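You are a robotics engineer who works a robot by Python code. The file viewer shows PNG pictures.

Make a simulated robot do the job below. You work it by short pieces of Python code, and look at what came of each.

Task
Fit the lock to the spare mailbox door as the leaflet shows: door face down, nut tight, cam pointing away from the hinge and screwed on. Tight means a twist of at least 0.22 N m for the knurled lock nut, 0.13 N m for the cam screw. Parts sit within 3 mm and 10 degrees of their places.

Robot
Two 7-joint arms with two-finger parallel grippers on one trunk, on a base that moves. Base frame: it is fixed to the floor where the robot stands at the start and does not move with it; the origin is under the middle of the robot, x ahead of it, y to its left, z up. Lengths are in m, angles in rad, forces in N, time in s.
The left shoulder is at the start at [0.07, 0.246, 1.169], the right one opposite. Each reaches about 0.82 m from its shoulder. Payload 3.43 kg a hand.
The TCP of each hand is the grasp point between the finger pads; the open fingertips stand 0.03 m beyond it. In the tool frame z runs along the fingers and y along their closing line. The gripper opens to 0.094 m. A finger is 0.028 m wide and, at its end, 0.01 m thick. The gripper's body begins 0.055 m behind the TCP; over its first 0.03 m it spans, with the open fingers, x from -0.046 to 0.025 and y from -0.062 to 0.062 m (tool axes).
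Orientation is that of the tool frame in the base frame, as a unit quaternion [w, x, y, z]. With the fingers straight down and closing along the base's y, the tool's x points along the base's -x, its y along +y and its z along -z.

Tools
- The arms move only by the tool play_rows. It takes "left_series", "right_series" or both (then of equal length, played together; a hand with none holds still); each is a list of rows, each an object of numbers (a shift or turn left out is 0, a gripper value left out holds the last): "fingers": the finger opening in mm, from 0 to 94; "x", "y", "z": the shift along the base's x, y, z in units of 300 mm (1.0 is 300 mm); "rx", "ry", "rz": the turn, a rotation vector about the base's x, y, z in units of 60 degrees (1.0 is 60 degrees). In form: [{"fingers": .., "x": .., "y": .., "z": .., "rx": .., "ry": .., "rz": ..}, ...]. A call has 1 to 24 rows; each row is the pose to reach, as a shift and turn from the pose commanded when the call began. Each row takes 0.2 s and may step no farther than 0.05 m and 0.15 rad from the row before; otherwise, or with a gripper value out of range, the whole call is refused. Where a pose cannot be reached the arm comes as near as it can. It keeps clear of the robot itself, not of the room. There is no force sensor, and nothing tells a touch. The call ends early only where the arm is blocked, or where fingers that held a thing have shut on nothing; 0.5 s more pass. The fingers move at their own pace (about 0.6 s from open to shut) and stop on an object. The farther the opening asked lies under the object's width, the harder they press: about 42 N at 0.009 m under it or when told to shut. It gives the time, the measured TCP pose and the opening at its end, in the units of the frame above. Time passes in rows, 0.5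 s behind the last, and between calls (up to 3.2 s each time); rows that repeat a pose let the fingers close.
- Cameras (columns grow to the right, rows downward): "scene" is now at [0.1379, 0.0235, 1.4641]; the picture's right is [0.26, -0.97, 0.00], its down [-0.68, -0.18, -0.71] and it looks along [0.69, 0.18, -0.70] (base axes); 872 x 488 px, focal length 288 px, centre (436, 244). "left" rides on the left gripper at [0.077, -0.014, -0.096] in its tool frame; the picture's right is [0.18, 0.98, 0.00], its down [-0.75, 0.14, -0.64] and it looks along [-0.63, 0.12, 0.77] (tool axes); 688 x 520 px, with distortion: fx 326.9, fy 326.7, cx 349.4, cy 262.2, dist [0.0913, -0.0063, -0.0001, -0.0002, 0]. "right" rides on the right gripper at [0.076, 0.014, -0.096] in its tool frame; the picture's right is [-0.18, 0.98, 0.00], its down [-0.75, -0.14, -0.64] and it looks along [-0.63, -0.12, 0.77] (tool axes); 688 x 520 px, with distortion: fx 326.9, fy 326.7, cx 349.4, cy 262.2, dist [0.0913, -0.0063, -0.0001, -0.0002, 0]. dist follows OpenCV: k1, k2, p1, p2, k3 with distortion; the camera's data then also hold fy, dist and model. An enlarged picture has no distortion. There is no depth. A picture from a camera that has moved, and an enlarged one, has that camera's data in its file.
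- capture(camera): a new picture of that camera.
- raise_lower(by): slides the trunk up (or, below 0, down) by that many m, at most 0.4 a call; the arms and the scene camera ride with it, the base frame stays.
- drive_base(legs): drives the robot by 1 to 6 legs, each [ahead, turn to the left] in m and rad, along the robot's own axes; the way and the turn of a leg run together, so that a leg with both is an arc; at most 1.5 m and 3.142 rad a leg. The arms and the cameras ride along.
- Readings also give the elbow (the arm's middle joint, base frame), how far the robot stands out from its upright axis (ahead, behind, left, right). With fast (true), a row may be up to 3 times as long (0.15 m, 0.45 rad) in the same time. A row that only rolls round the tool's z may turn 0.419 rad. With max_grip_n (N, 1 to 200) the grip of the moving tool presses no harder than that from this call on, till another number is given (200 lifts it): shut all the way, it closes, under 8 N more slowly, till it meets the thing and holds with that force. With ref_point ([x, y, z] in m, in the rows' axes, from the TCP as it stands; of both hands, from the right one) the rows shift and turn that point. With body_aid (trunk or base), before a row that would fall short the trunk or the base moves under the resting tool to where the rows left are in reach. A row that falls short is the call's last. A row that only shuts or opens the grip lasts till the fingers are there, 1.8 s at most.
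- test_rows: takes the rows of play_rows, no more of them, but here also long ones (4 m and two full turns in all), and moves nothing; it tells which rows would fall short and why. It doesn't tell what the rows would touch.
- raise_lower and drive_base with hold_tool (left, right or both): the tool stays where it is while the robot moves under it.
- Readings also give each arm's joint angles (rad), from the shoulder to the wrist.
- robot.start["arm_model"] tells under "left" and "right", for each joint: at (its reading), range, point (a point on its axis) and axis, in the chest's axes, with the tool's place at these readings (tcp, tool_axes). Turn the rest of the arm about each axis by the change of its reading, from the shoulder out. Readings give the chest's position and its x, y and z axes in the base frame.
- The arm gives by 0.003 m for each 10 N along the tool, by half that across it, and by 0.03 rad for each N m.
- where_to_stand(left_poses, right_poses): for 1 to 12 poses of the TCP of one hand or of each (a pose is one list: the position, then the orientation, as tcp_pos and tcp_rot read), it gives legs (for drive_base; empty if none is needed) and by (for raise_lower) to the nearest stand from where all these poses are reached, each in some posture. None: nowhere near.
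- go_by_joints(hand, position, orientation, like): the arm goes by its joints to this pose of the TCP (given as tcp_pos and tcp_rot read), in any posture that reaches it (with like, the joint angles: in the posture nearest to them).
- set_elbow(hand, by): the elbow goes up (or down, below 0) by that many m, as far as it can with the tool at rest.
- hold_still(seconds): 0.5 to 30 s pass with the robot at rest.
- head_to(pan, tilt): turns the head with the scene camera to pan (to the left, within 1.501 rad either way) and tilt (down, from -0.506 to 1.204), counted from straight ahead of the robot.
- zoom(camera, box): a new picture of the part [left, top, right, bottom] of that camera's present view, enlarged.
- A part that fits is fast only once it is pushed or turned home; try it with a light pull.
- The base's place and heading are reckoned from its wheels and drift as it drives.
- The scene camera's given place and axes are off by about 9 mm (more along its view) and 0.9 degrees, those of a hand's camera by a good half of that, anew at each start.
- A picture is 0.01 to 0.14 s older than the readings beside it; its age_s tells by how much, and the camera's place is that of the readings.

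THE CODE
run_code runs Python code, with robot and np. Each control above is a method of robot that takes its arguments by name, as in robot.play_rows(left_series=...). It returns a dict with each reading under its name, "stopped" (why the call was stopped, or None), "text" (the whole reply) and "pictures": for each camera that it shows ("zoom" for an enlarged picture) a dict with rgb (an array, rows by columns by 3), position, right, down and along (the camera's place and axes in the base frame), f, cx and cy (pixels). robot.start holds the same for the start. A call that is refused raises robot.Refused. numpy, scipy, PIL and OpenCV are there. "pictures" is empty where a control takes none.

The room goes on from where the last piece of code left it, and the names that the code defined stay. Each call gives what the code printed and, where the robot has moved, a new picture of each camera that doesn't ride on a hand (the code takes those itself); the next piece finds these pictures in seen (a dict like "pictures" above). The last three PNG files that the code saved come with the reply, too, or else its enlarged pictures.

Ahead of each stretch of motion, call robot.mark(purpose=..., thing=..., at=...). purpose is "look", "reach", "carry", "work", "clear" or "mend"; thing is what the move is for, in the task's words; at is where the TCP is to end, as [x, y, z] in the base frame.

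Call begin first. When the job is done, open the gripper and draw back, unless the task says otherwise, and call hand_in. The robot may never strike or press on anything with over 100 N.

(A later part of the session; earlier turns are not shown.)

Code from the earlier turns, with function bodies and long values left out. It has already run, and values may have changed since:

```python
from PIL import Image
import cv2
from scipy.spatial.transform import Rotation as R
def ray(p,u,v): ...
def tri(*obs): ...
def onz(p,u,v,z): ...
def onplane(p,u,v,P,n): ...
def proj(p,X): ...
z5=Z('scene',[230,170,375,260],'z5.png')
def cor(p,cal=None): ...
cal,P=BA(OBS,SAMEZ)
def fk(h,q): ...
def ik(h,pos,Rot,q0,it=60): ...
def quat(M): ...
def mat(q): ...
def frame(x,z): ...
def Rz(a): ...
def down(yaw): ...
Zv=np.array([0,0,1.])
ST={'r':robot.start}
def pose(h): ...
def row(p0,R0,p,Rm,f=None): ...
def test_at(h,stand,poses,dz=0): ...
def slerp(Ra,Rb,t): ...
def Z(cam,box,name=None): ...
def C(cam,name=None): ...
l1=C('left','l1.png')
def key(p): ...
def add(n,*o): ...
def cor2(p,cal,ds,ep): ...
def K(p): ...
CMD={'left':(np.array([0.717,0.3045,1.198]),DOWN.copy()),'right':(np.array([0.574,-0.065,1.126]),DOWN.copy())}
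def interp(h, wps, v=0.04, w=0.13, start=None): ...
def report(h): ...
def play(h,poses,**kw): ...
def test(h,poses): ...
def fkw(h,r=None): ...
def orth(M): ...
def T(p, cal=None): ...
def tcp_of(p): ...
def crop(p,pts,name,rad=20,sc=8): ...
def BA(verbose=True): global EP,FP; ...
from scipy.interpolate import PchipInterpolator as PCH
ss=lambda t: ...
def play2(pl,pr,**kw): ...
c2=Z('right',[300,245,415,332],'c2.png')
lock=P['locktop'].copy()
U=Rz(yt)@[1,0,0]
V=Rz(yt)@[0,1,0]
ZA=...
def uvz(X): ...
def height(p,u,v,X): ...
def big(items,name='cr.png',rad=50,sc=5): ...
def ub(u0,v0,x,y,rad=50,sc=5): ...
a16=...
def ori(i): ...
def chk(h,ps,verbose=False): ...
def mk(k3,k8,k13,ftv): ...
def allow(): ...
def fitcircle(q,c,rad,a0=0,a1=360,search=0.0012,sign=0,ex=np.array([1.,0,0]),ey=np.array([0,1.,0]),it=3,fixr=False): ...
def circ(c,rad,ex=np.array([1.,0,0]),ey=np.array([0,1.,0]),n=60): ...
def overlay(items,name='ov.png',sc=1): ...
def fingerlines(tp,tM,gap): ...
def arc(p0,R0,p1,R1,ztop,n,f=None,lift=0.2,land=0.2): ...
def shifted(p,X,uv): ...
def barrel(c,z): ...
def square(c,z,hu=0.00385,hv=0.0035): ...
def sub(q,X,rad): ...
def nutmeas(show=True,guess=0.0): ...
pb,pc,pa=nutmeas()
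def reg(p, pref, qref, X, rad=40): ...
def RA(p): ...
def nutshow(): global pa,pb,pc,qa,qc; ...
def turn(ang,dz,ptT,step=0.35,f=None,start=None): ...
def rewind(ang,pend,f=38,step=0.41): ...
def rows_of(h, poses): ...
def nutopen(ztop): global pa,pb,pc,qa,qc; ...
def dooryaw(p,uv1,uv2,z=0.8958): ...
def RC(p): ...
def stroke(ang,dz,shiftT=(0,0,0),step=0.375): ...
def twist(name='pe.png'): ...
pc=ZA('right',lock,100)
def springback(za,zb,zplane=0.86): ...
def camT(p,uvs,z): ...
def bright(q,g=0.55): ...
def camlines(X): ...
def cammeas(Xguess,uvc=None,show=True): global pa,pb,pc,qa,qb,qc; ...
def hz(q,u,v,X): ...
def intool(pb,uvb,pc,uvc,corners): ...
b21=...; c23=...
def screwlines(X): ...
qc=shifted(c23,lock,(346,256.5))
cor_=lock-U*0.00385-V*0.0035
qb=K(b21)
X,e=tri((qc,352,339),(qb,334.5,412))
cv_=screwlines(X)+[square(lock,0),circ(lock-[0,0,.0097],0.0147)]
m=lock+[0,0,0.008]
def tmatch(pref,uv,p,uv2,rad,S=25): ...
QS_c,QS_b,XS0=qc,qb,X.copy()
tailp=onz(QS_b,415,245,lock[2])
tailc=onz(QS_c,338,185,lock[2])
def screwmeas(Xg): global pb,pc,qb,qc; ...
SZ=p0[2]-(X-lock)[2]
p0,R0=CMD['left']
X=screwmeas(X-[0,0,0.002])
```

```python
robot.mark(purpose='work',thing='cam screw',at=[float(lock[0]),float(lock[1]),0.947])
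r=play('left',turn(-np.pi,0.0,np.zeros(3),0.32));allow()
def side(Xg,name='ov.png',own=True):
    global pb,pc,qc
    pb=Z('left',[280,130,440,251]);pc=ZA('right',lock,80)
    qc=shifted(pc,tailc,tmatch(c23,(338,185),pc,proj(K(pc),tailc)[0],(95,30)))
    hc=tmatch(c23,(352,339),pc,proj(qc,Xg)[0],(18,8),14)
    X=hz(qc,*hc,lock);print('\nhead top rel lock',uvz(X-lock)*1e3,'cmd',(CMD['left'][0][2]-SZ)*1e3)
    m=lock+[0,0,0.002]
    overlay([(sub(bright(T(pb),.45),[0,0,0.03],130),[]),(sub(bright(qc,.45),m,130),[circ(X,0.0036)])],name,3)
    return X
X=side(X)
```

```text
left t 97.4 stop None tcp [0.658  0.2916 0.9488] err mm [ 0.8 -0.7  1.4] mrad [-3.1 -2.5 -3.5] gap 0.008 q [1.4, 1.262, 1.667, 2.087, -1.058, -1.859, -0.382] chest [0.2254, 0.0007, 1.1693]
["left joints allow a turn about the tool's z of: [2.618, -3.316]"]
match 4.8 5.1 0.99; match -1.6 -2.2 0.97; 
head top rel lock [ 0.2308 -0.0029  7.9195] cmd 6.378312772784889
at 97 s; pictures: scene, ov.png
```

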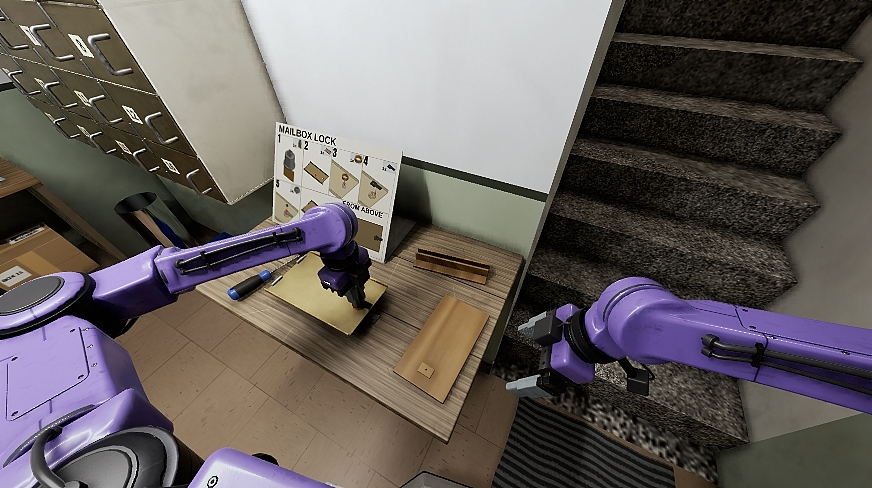

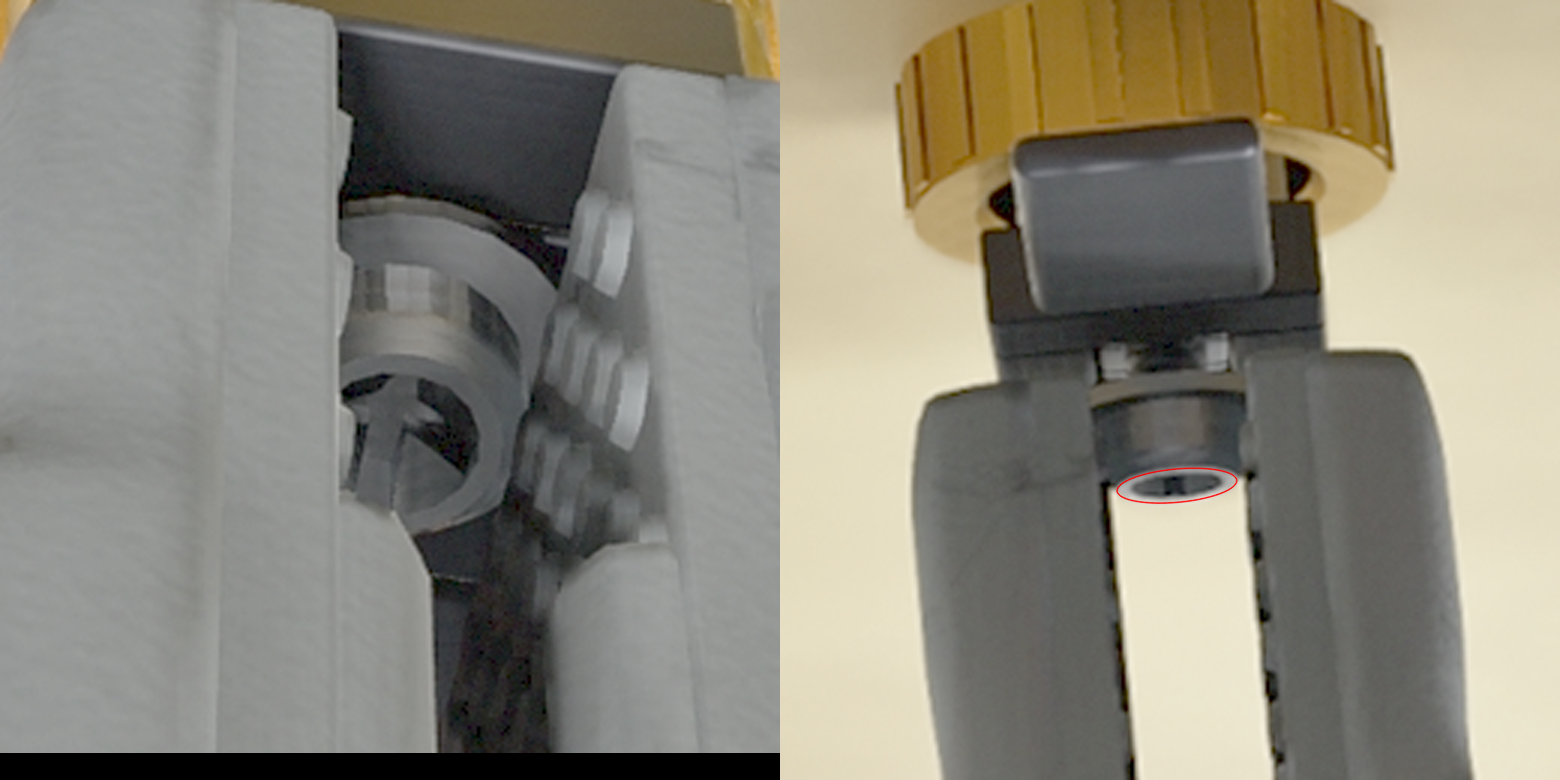

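```python
r=play('left',turn(-2.42,0.0,np.zeros(3),0.35))
r=play('left',rewind(5.56,CMD['left'][0]+[0,0,0.0011],f=18));allow()
X=side(X-[0,0,0.0003]);Image.fromarray(pb['rgb']).save('pb.png');Image.fromarray(pc['rgb']).save('pc.png')
```

```text
left t 99.2 stop None tcp [0.6565 0.2923 0.9482] err mm [-0.7  0.   0.8] mrad [ 1.   1.7 -0.6] gap 0.008 q [1.236, 1.248, 1.843, 2.084, -1.058, -1.932, -2.768] chest [0.2249, 0.0011, 1.1693]
left t 103.0 stop None tcp [0.6557 0.2918 0.948 ] err mm [-1.5 -0.5 -0.5] mrad [ 3.4  5.3 -1.9] gap 0.0178 q [1.639, 1.255, 1.407, 2.082, -1.044, -1.782, 2.728] chest [0.2246, 0.0011, 1.1686]
["left joints allow a turn about the tool's z of: [5.76, -0.175]"]
match 9.3 4.6 0.95; match 0.1 0.1 0.85; 
head top rel lock [ 0.2161 -0.0028  7.6381] cmd 7.478312772784879
at 103 s; pictures: scene, ov.png, pb.png, pc.png
```

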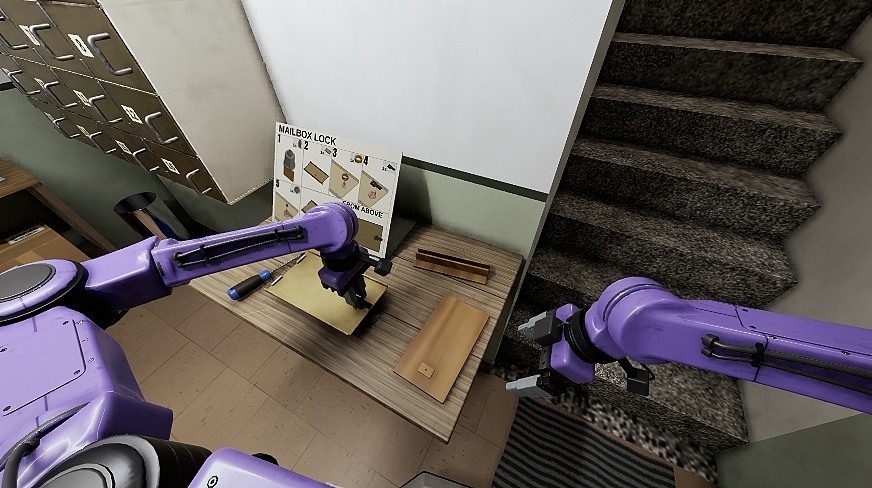

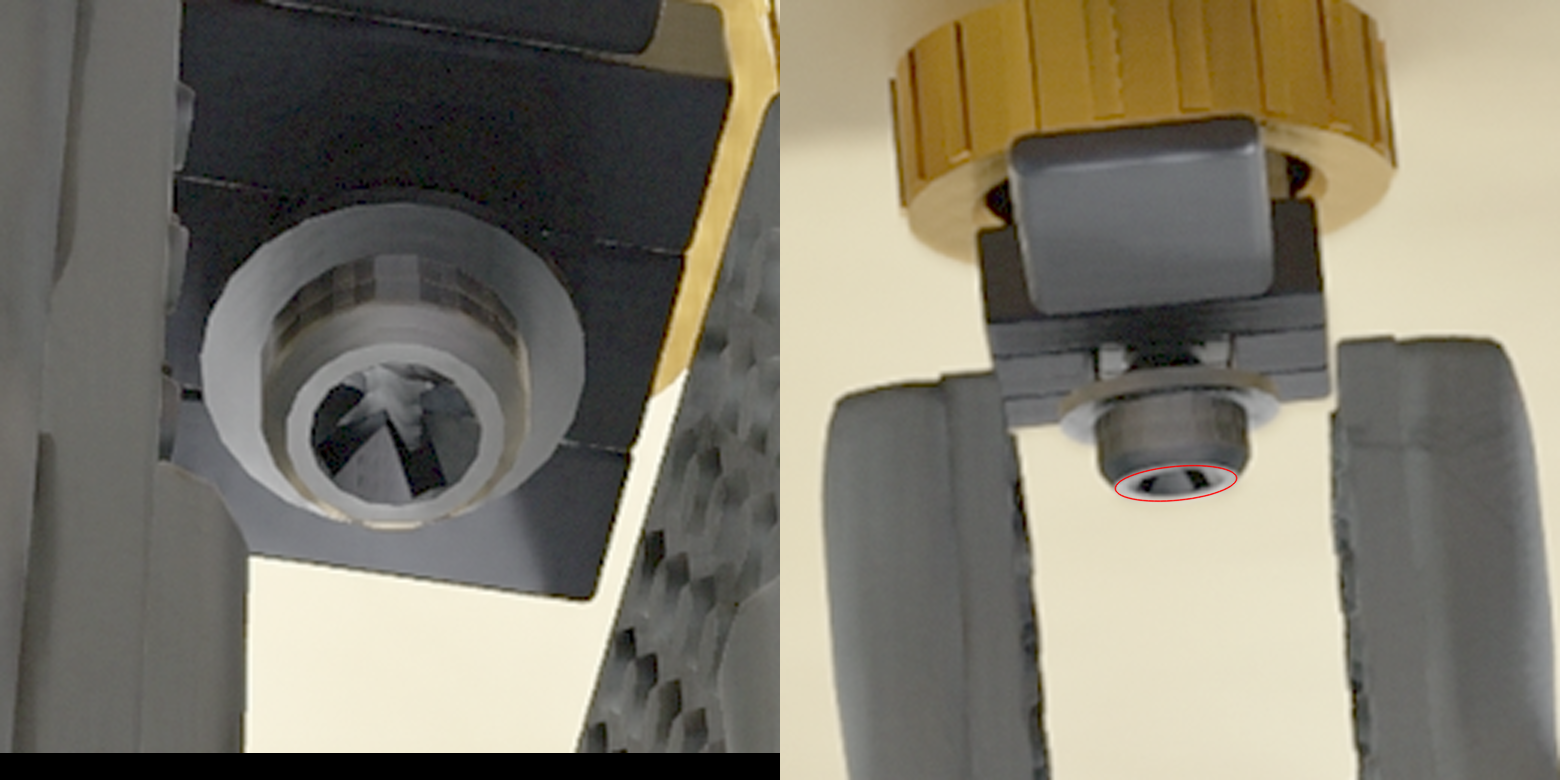

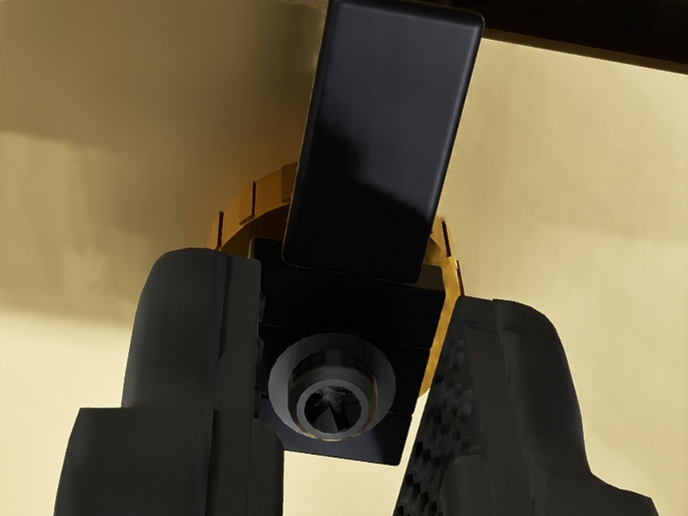

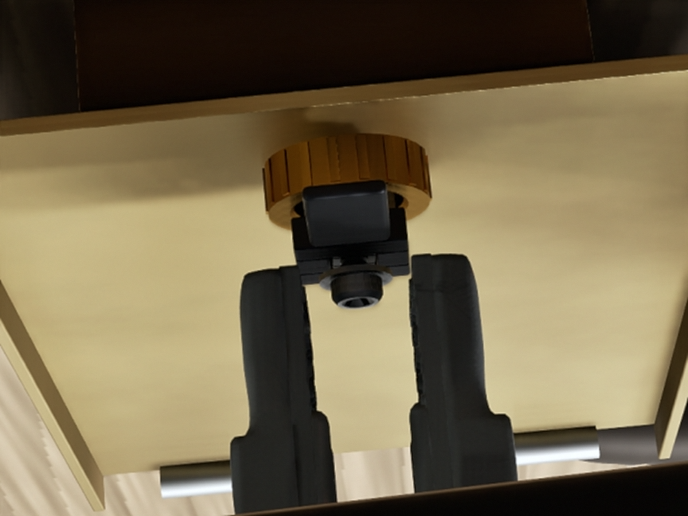

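```python
r=play('left',stroke(-5.56,-0.0007,(0,0,-0.0002)))
pe=twist('pe.png')
r=play('left',rewind(5.56,CMD['left'][0],f=18));allow()
X=side(X-[0,0,0.0007])
```

```text
left t 107.5 stop None tcp [0.6567 0.292  0.9495] err mm [-0.5 -0.3  1.5] mrad [ 0.7 -2.7 -5.1] gap 0.0074 q [1.276, 1.255, 1.803, 2.087, -1.056, -1.915, -2.779] chest [0.2243, 0.0008, 1.1681]
yaw lag mrad [-5.1 -5.5 -4.6] mean -5.0
left t 111.5 stop None tcp [0.6572 0.2914 0.9479] err mm [ 0.  -0.9 -0.1] mrad [1.9 4.1 2.5] gap 0.0176 q [1.656, 1.253, 1.386, 2.084, -1.047, -1.773, 2.73] chest [0.2246, 0.001, 1.1685]
["left joints allow a turn about the tool's z of: [5.76, -0.175]"]
match 9.3 4.8 0.98; match -0.7 -0.1 0.95; 
head top rel lock [ 0.3405 -0.0044  6.899 ] cmd 6.978312772784823
at 111 s; pictures: scene, pe.png, ov.png
```

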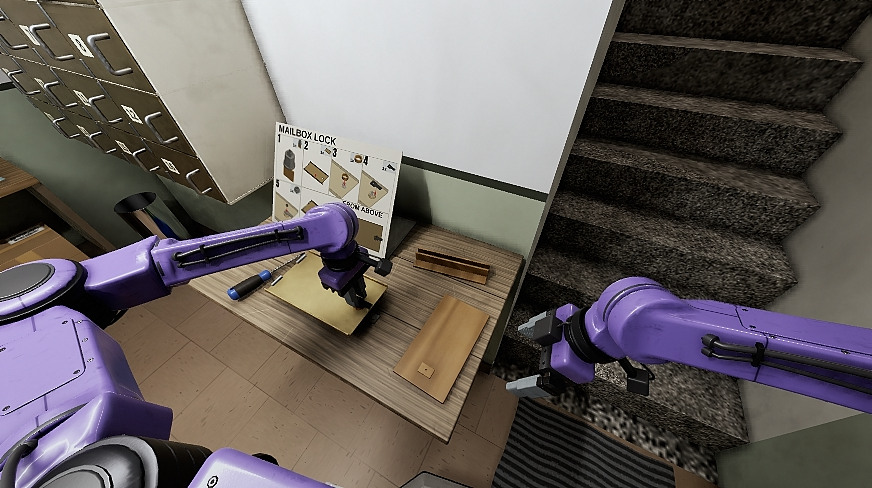

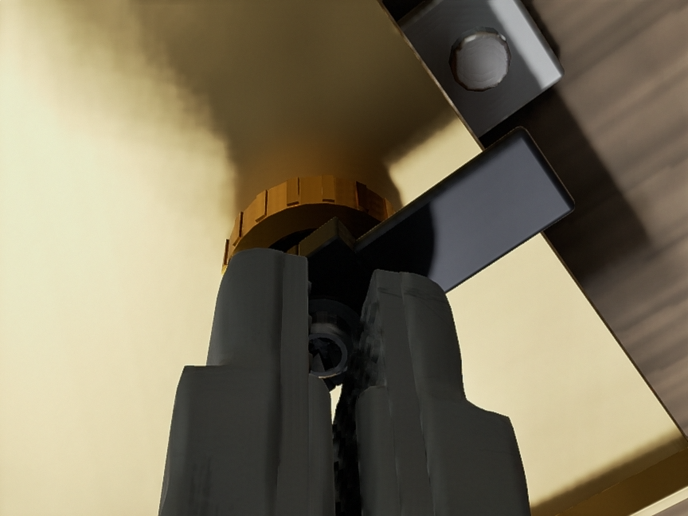

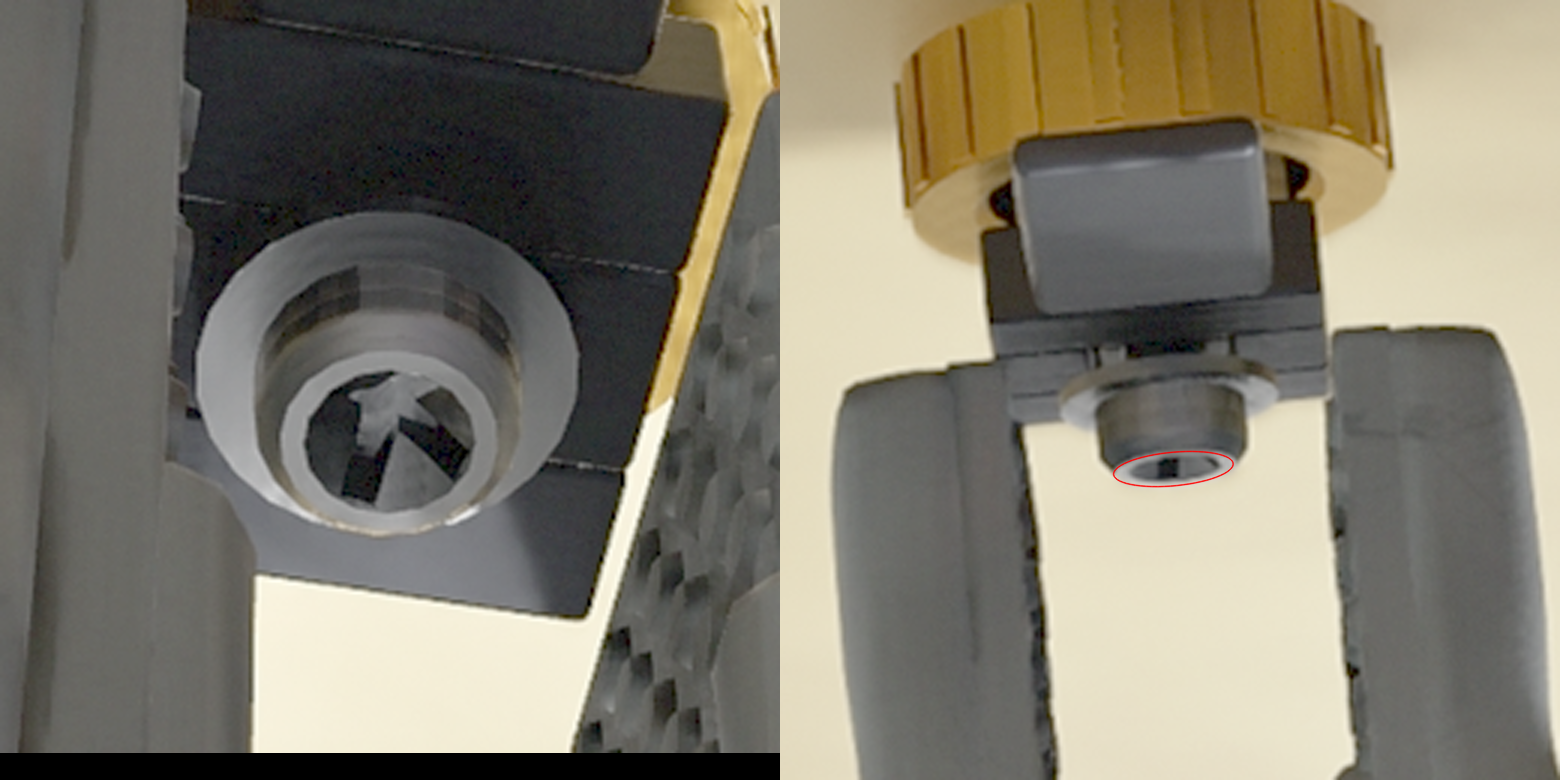

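```python
r=play('left',stroke(-5.56,-0.0007))
pe=twist('pe.png')
r=play('left',rewind(5.56,CMD['left'][0],f=18));allow()
X=side(X-[0,0,0.0007])
```

```text
left t 115.9 stop None tcp [0.6565 0.2913 0.9477] err mm [-0.7 -1.   0.4] mrad [-0.  -0.  -6.8] gap 0.0082 q [1.22, 1.248, 1.859, 2.086, -1.063, -1.932, -2.773] chest [0.2245, 0.001, 1.169]
yaw lag mrad [-6.8 -7.4 -7.1] mean -7.1
left t 119.6 stop None tcp [0.6566 0.2918 0.9474] err mm [-0.6 -0.5  0.1] mrad [-0.6  7.2 -0.3] gap 0.0179 q [1.651, 1.253, 1.388, 2.08, -1.045, -1.775, 2.726] chest [0.2246, 0.001, 1.1686]
["left joints allow a turn about the tool's z of: [5.76, -0.175]"]
match 9.7 5.1 0.97; match 1.1 -0.2 0.86; 
head top rel lock [ 0.1383 -0.0017  6.1783] cmd 6.278312772784789
at 120 s; pictures: scene, pe.png, ov.png
```

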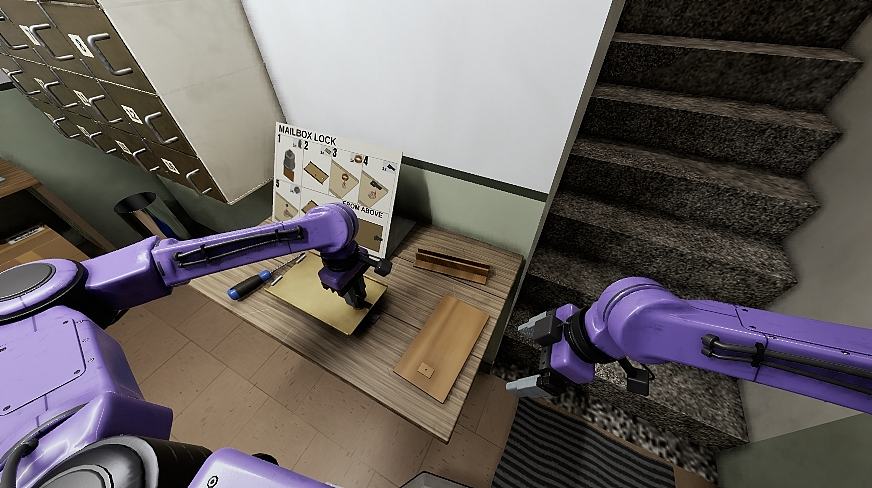

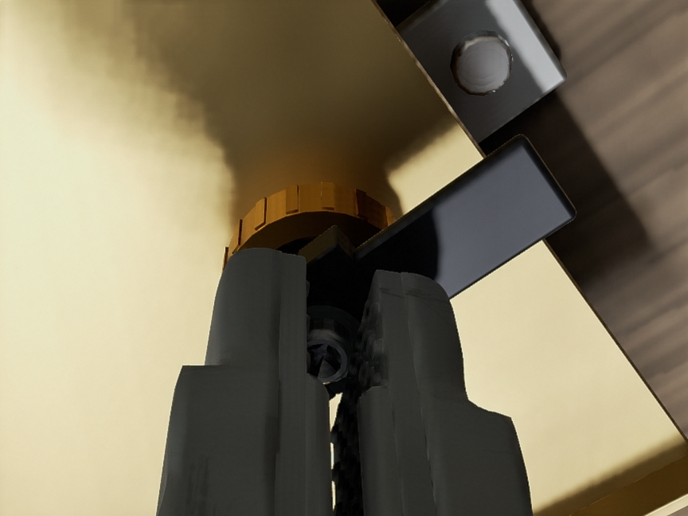

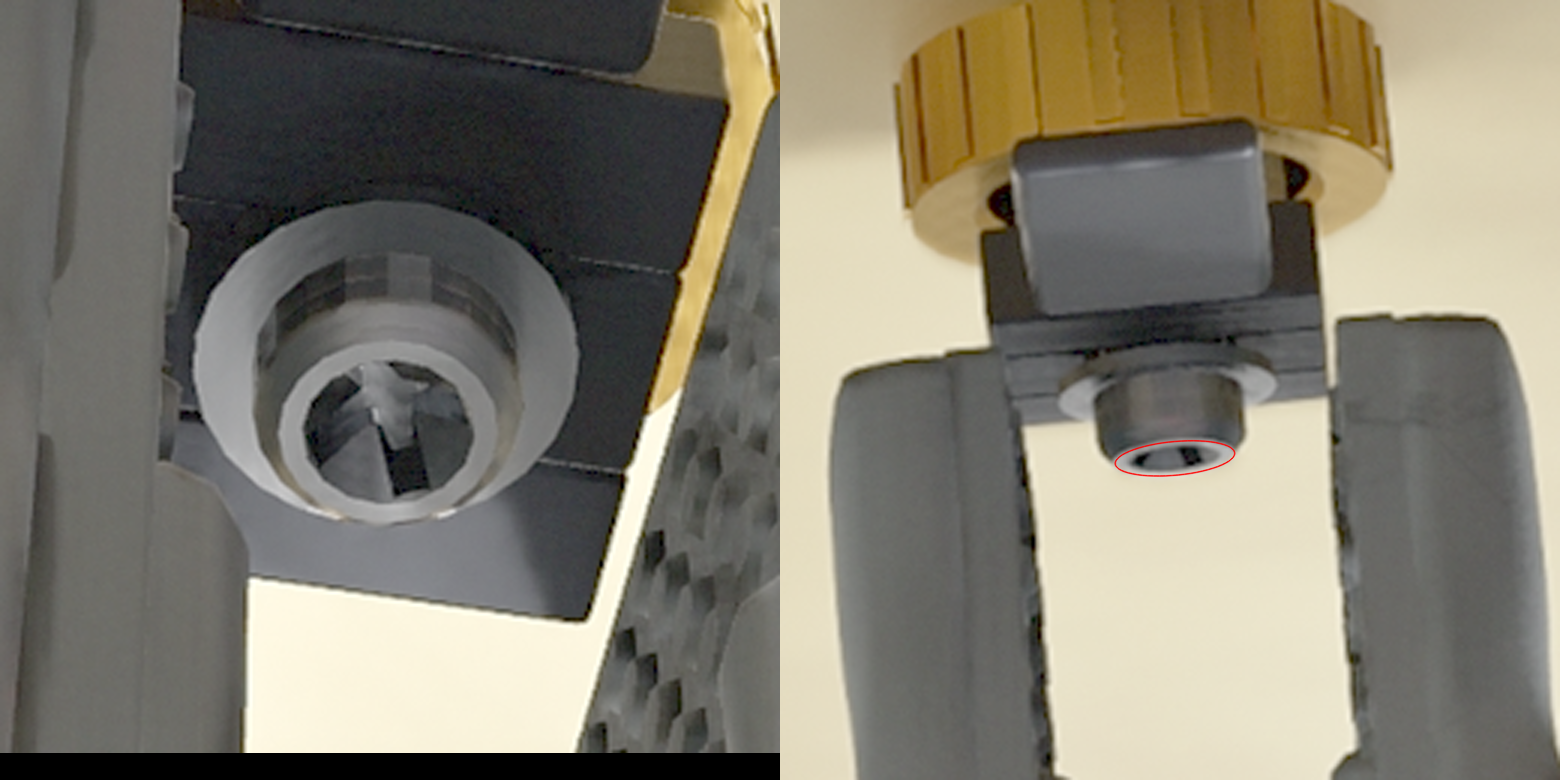

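```python
r=play('left',stroke(-np.pi,-0.0004,step=0.35))
X=side(X-[0,0,0.0004])
```

```text
left t 123.0 stop None tcp [0.6554 0.2907 0.9472] err mm [-1.8 -1.6  0.3] mrad [-4.1  1.9 -3.1] gap 0.0079 q [1.403, 1.26, 1.653, 2.084, -1.065, -1.848, -0.389] chest [0.225, 0.0022, 1.17]
match 9.7 5.4 0.95; match 0.3 0.1 0.91; 
head top rel lock [ 0.0803 -0.001   5.7967] cmd 5.878312772784833
at 123 s; pictures: scene, ov.png
```

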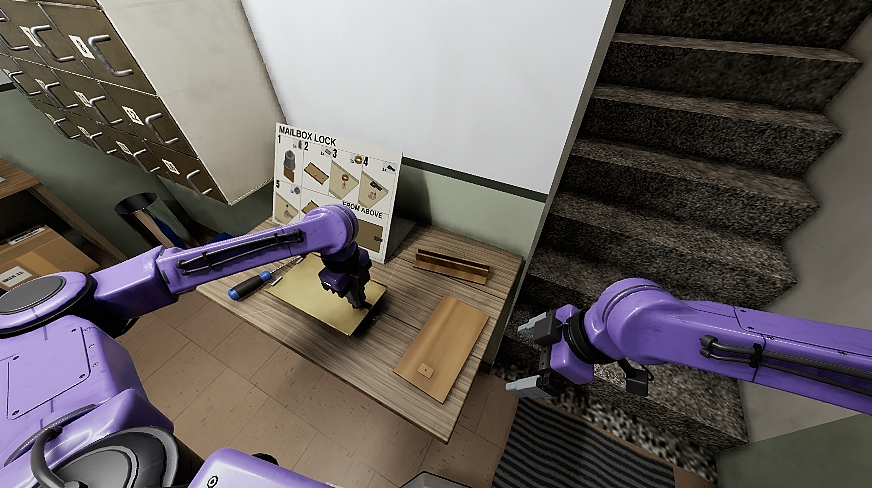

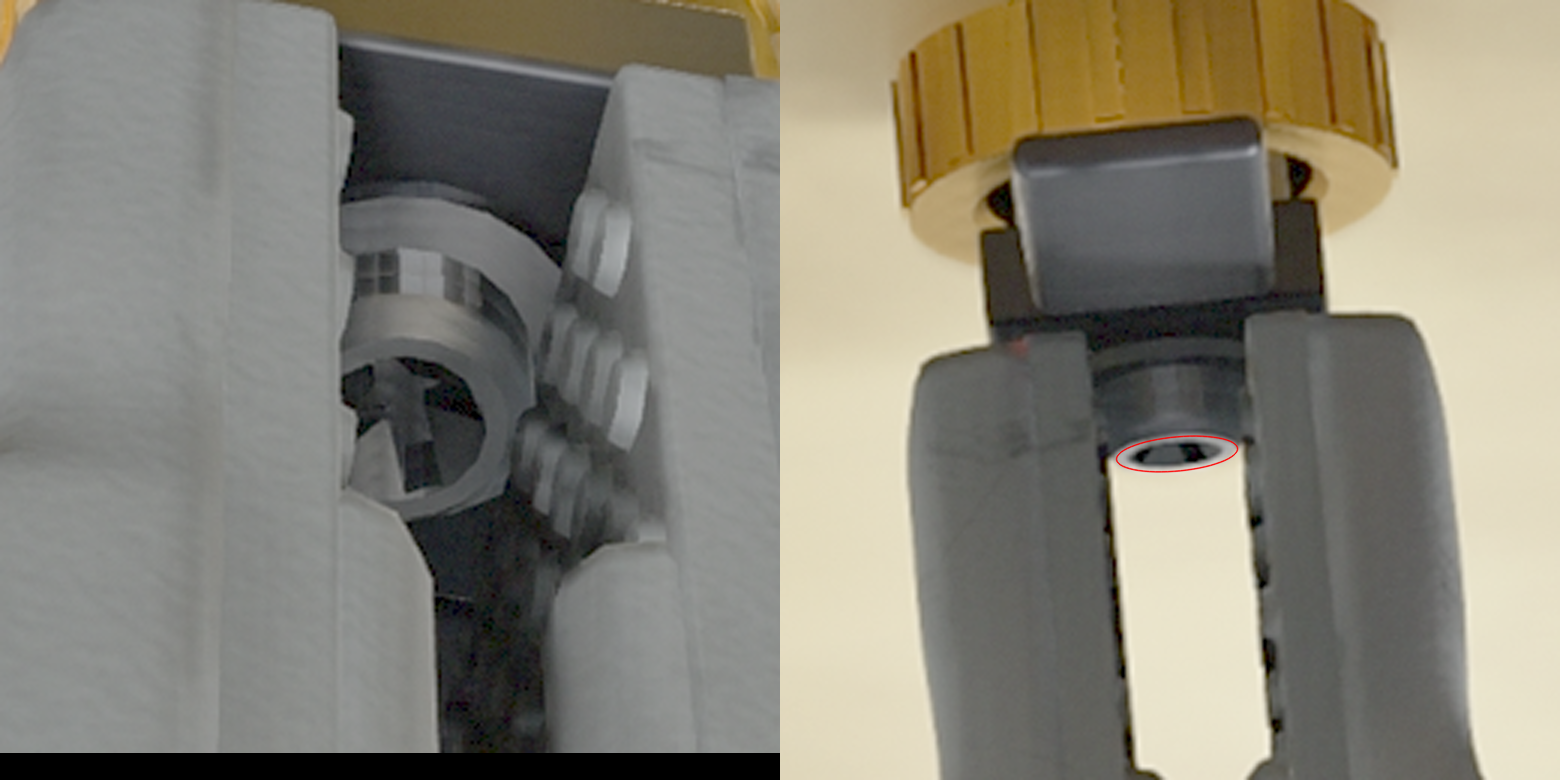

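```python
r=play('left',turn(-2.4,-0.0002,np.zeros(3),0.35));allow()
pb=Z('left',[280,130,440,251]);overlay([(sub(bright(T(pb),.45),[0,0,0.03],130),[])],'ov.png',3)
tip=P['sdtip'];neck,e=tri((K(a16),243,84),(K(c2),415,430),(K(l1),588,95),(K(z5),507,267));print(tip,neck,e)
sax=(neck-tip)/np.linalg.norm(neck-tip);print(sax,np.linalg.norm(neck-tip),np.degrees(np.arctan2(-sax[1],-sax[0])),np.degrees(np.arcsin(sax[2])))
def sdlines(tip,ax,prof):
    ex=np.cross(ax,[0.3,0.1,1]);ex/=np.linalg.norm(ex);ey=np.cross(ax,ex)
    return [np.array([tip,tip+ax*prof[-1][0]])]+[circ(tip+ax*s,r_,ex,ey) for s,r_ in prof]
prof=[(0.104,0.012),(0.122,0.012),(0.16,0.0155),(0.19,0.014),(0.205,0.006)]
cv_=sdlines(tip,sax,prof);mid=tip+sax*0.15
overlay([(sub(K(a16),mid,140),cv_),(sub(K(c2),mid,150),cv_),(sub(K(z5),mid,130),cv_)],'ov2.png',2)
```

```text
left t 125.5 stop None tcp [0.6566 0.2927 0.947 ] err mm [-0.6  0.4  0.3] mrad [-2.5  3.7 -0.2] gap 0.0079 q [1.232, 1.25, 1.845, 2.084, -1.059, -1.927, -2.749] chest [0.2244, 0.0019, 1.1695]
["left joints allow a turn about the tool's z of: [0.175, -5.76]"]
[0.7886 0.5355 0.866 ] [0.6941 0.5737 0.8749] [0.0017, 0.0016, 0.002, 0.0016]
[-0.9238  0.3727  0.0871] 0.10229597932949006 -21.97111730672192 4.999253680024067
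at 126 s; pictures: scene, ov.png, ov2.png
```

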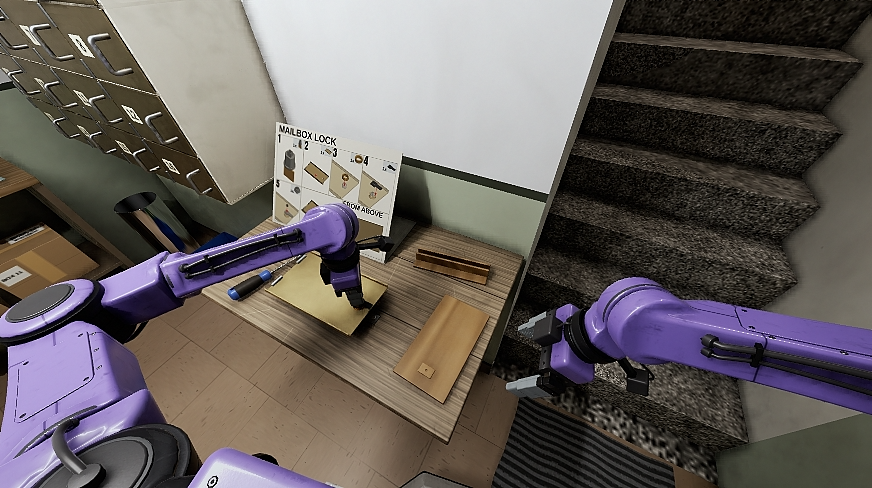

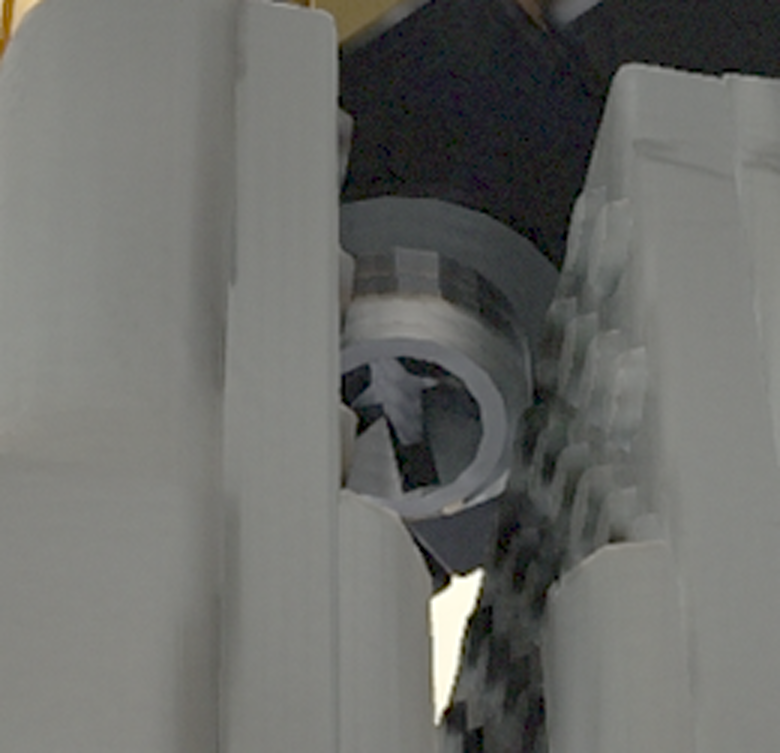

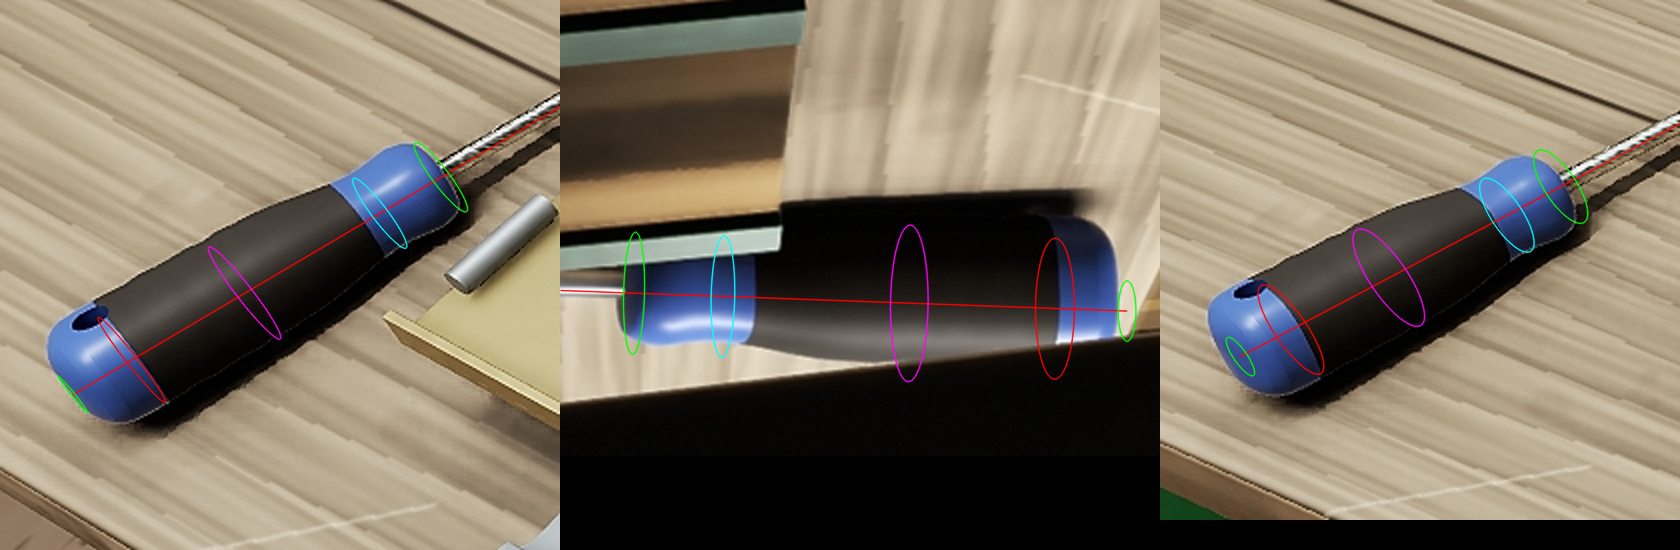

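```python
A1,e=tri((K(a16),87.5,175.5),(K(z5),371,342.5),(K(c2),631,429));print(A1,e,np.linalg.norm(A1-tip))
A2,e=tri((K(a16),200,110.5),(K(z5),468,290),(K(c2),478,436));print(A2,e,np.linalg.norm(A2-tip))
sax=(A1-tip)/np.linalg.norm(A1-tip);print(np.degrees(np.arctan2(-sax[1],-sax[0])),np.degrees(np.arcsin(sax[2])))
prof=[(0.11,0.0125),(0.128,0.011),(0.16,0.0155),(0.19,0.0148),(0.204,0.008)]
cv_=sdlines(tip,sax,prof);mid=tip+sax*0.15
overlay([(sub(K(a16),mid,140),cv_),(sub(bright(K(c2)),mid,150),cv_),(sub(K(z5),mid,130),cv_)],'ov2.png',2)
butt=tip+sax*0.204;print('butt',butt,uvz(butt))
def handpts():
    pts={'finger':[(x,y,z) for x in (-.014,.014) for y in (-.045,.045) for z in (.03,-.04)],
    'plate':[(x,y,z) for x in (-.025,.025) for y in (-.047,0,.047) for z in (-.055,-.075)],
    'body':[(x,y,z) for x in (-.026,.026) for y in (-.047,.047) for z in (-.075,-.11)],
    'box':[(x,y,z) for x in (-.047,) for y in (-.03,.03) for z in (-.08,-.125)],
    'flange':[(x,y,z) for x,y in ((-.04,0),(.04,0)) for z in (-.12,-.15)],
    'cam':[(x,y,z) for x in (.055,.105) for y in (-.04,.01) for z in (-.075,-.13)]}
    return {k:np.array(v) for k,v in pts.items()}
def clearance(p,M):
    out={}
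    for k,v in handpts().items():
        W=p+v@M.T;out[k]=round(float(np.min(np.maximum(W[:,2]-0.860,0.439-W@U))),4)
    return out
for ov in (0.04,0.05,0.06):
    for sgn in (1,-1):
        M=frame(sgn*Zv,-sax);p=butt-sax*(ov-0.03);print(ov,sgn,p,clearance(p,M))
```

```text
[0.6145 0.6099 0.8788] [0.0023, 0.0013, 0.0035] 0.18969522852330398
[0.6708 0.5848 0.8768] [0.0006, 0.0003, 0.0004] 0.12813462136293646
-23.1439168435543 3.856377138579721
butt [0.6014 0.6155 0.8797] [0.4646 0.7244 0.8797]
0.04 1 [0.6106 0.6116 0.879 ] {'finger': 0.0031, 'plate': 0.0107, 'body': 0.0303, 'box': 0.04, 'flange': 0.0793, 'cam': 0.079}
0.04 -1 [0.6106 0.6116 0.879 ] {'finger': 0.0031, 'plate': 0.0107, 'body': 0.0303, 'box': 0.0713, 'flange': 0.0793, 'cam': 0.0396}
0.05 1 [0.6198 0.6077 0.8784] {'finger': 0.0024, 'plate': 0.0009, 'body': 0.0206, 'box': 0.0302, 'flange': 0.0696, 'cam': 0.0783}
0.05 -1 [0.6198 0.6077 0.8784] {'finger': 0.0024, 'plate': 0.0009, 'body': 0.0206, 'box': 0.0706, 'flange': 0.0696, 'cam': 0.0298}
0.06 1 [0.6289 0.6038 0.8777] {'finger': 0.0017, 'plate': -0.0035, 'body': 0.0108, 'box': 0.0204, 'flange': 0.0651, 'cam': 0.0776}
0.06 -1 [0.6289 0.6038 0.8777] {'finger': 0.0017, 'plate': -0.0035, 'body': 0.0108, 'box': 0.07, 'flange': 0.0651, 'cam': 0.0201}
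at 126 s; pictures: ov2.png
```

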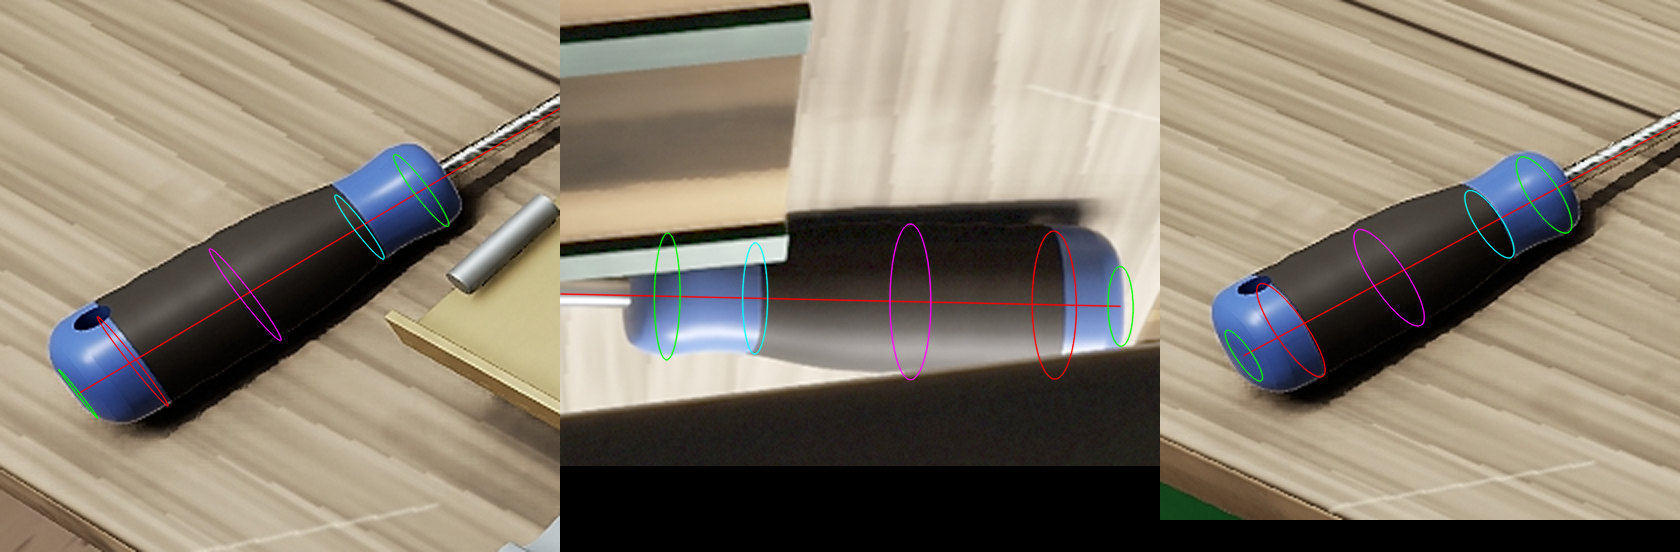

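```python
sax=-(Rz(np.radians(-23.2))@np.array([np.cos(np.radians(3.2)),0,-np.sin(np.radians(3.2))]))
sdg=tip+sax*(0.159+0.03)+[0,0,0.0025];print(sdg)
p0,R0=CMD['left']
def simik(ps,q=None):
    q=np.array(ST['r']['left_joint angles']) if q is None else q;A=np.array(ST['r']['chest axes']).T;c=np.array(ST['r']['chest position'])
    for p,M,*_ in ps: q,e=ik('left',A.T@(p-c),A.T@M,q)
    return q,e
for sgn in (1,-1):
    Rs=frame(sgn*Zv,-sax);pre=sdg+sax*0.02+[0,0,0.04]
    Rv=frame(-sgn*sax,-Zv);dy=R.from_matrix(Rv@R0.T).as_rotvec()[2]%(2*np.pi);tl=R.from_matrix(Rs@Rv.T).as_rotvec()
    n=18
    fp_=PCH([0,3,9,14,n],np.array([p0,p0+[0,0.01,.035],[0.66,0.48,1.0],[0.615,0.60,0.965],pre]));ft=PCH([0,3,5,16,n],[0,0,0.1,0.93,1])
    ps=[(fp_(i),R.from_rotvec(tl*ft(i)).as_matrix()@Rz(dy*min(1,i/8))@R0,None) for i in range(1,n+1)]+[(sdg,Rs,None)]
    print(sgn,dy,test('left',ps),simik(ps))
```

```text
[0.6151 0.6099 0.879 ]
1 0.6421505229593248 left hand would fall short: row 10, 11, 12, 13, 14, 15, 16, 17, 18, 19 (row 10: joint 1, 7 at its end (1 is at the shoulder); short by 0.009 m and 0.035 rad; another posture of the arm reaches the last pose; with body_aid the robot looks for a place from which the rows are in reach) (array([ 2.9471,  2.5456,  1.1232,  1.5548, -1.1033, -1.696 , -2.982 ]), np.float64(0.2724437136447065))
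-1 3.783743176549118 every row is in reach (array([ 2.4794,  2.2534,  0.5436,  1.2661,  0.032 , -1.2303, -1.6128]), np.float64(5.3440333074967147e-05))
at 126 s; pictures: scene
```

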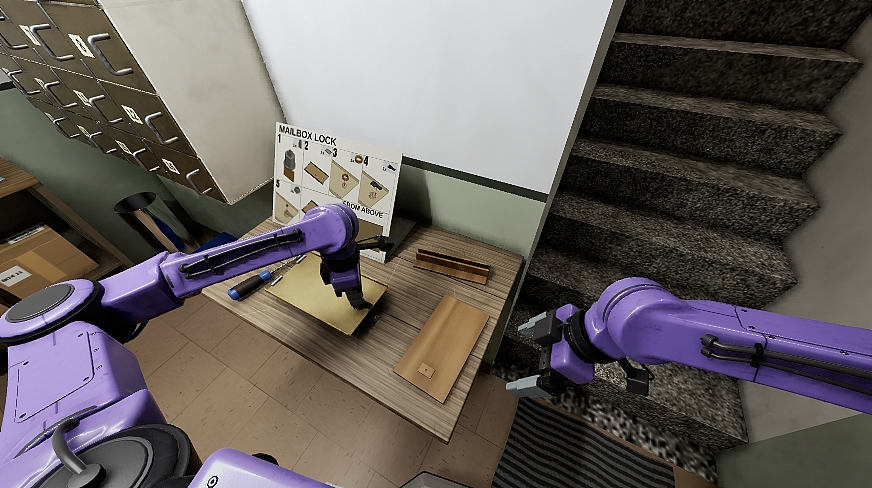

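```python
r=play('left',rewind(5.54,CMD['left'][0]+[0,0,0.0001],f=18));allow()
X=side(X-[0,0,0.0003])
def topview(q,c,name=None,half=0.008,n=480,ex=None,ey=None):
    ex=U if ex is None else ex;ey=V if ey is None else ey
    g=np.linspace(-half,half,n);xx,yy=np.meshgrid(g,-g)
    W=np.array(c)+xx[...,None]*ex+yy[...,None]*ey;uv=proj(q,W.reshape(-1,3)).reshape(n,n,2).astype(np.float32)
    im=cv2.remap(np.ascontiguousarray(q['rgb']),uv[...,0],uv[...,1],cv2.INTER_CUBIC)
    if name: Image.fromarray(im).save(name)
    return im
SCREWPICS=[pb]
```

```text
left t 129.7 stop None tcp [0.6566 0.2925 0.9475] err mm [-0.6  0.2  0.7] mrad [-0.9  4.4  1.3] gap 0.018 q [1.625, 1.257, 1.419, 2.084, -1.049, -1.782, 2.728] chest [0.2247, 0.0018, 1.1699]
["left joints allow a turn about the tool's z of: [5.76, -0.175]"]
match 9.5 5.1 0.94; match -1.6 0.1 0.92; 
head top rel lock [ 0.3733 -0.0047  5.4881] cmd 5.778312772784844
at 130 s; pictures: scene, ov.png
```

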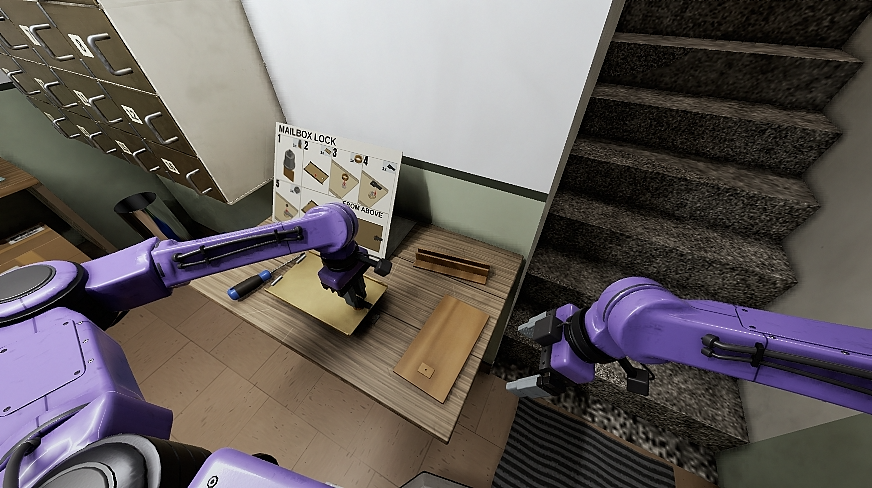

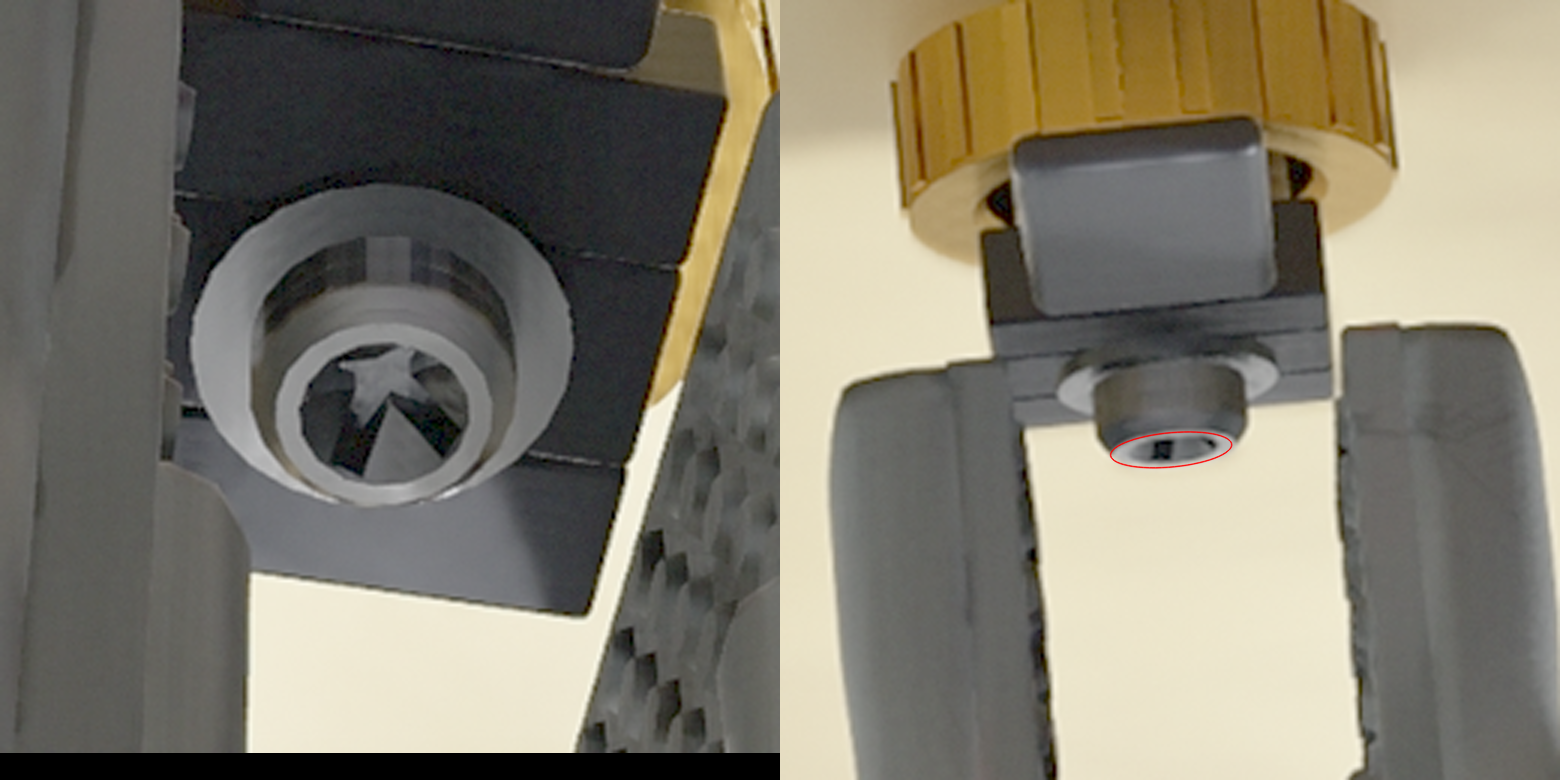

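```python
r=play('left',stroke(-2.2,-0.0002,(0,0,0.0007),step=0.32))
def headpic():
    p=Z('left',[320,195,400,255]);SCREWPICS.append(p)
    ims=[]
    for pp in SCREWPICS[-3:]:
        q=bright(T(pp),.45);c=fitcircle(q,[0.0003,0,0.0268],0.0029,a0=-20,a1=170,search=0.0009,fixr=True,sign=1)[0]
        ims.append(topview(q,c,half=0.006,ex=np.array([0,1.,0]),ey=np.array([1.,0,0])))
    Image.fromarray(np.hstack(ims)).save('hd.png')
headpic()
```

```text
left t 132.9 stop None tcp [0.6574 0.2901 0.9463] err mm [ 0.2 -2.2  0.4] mrad [-3.5 -2.8 -8.9] gap 0.008 q [1.47, 1.262, 1.583, 2.086, -1.065, -1.824, 0.536] chest [0.224, 0.0007, 1.1698]
at 133 s; pictures: scene, hd.png
```

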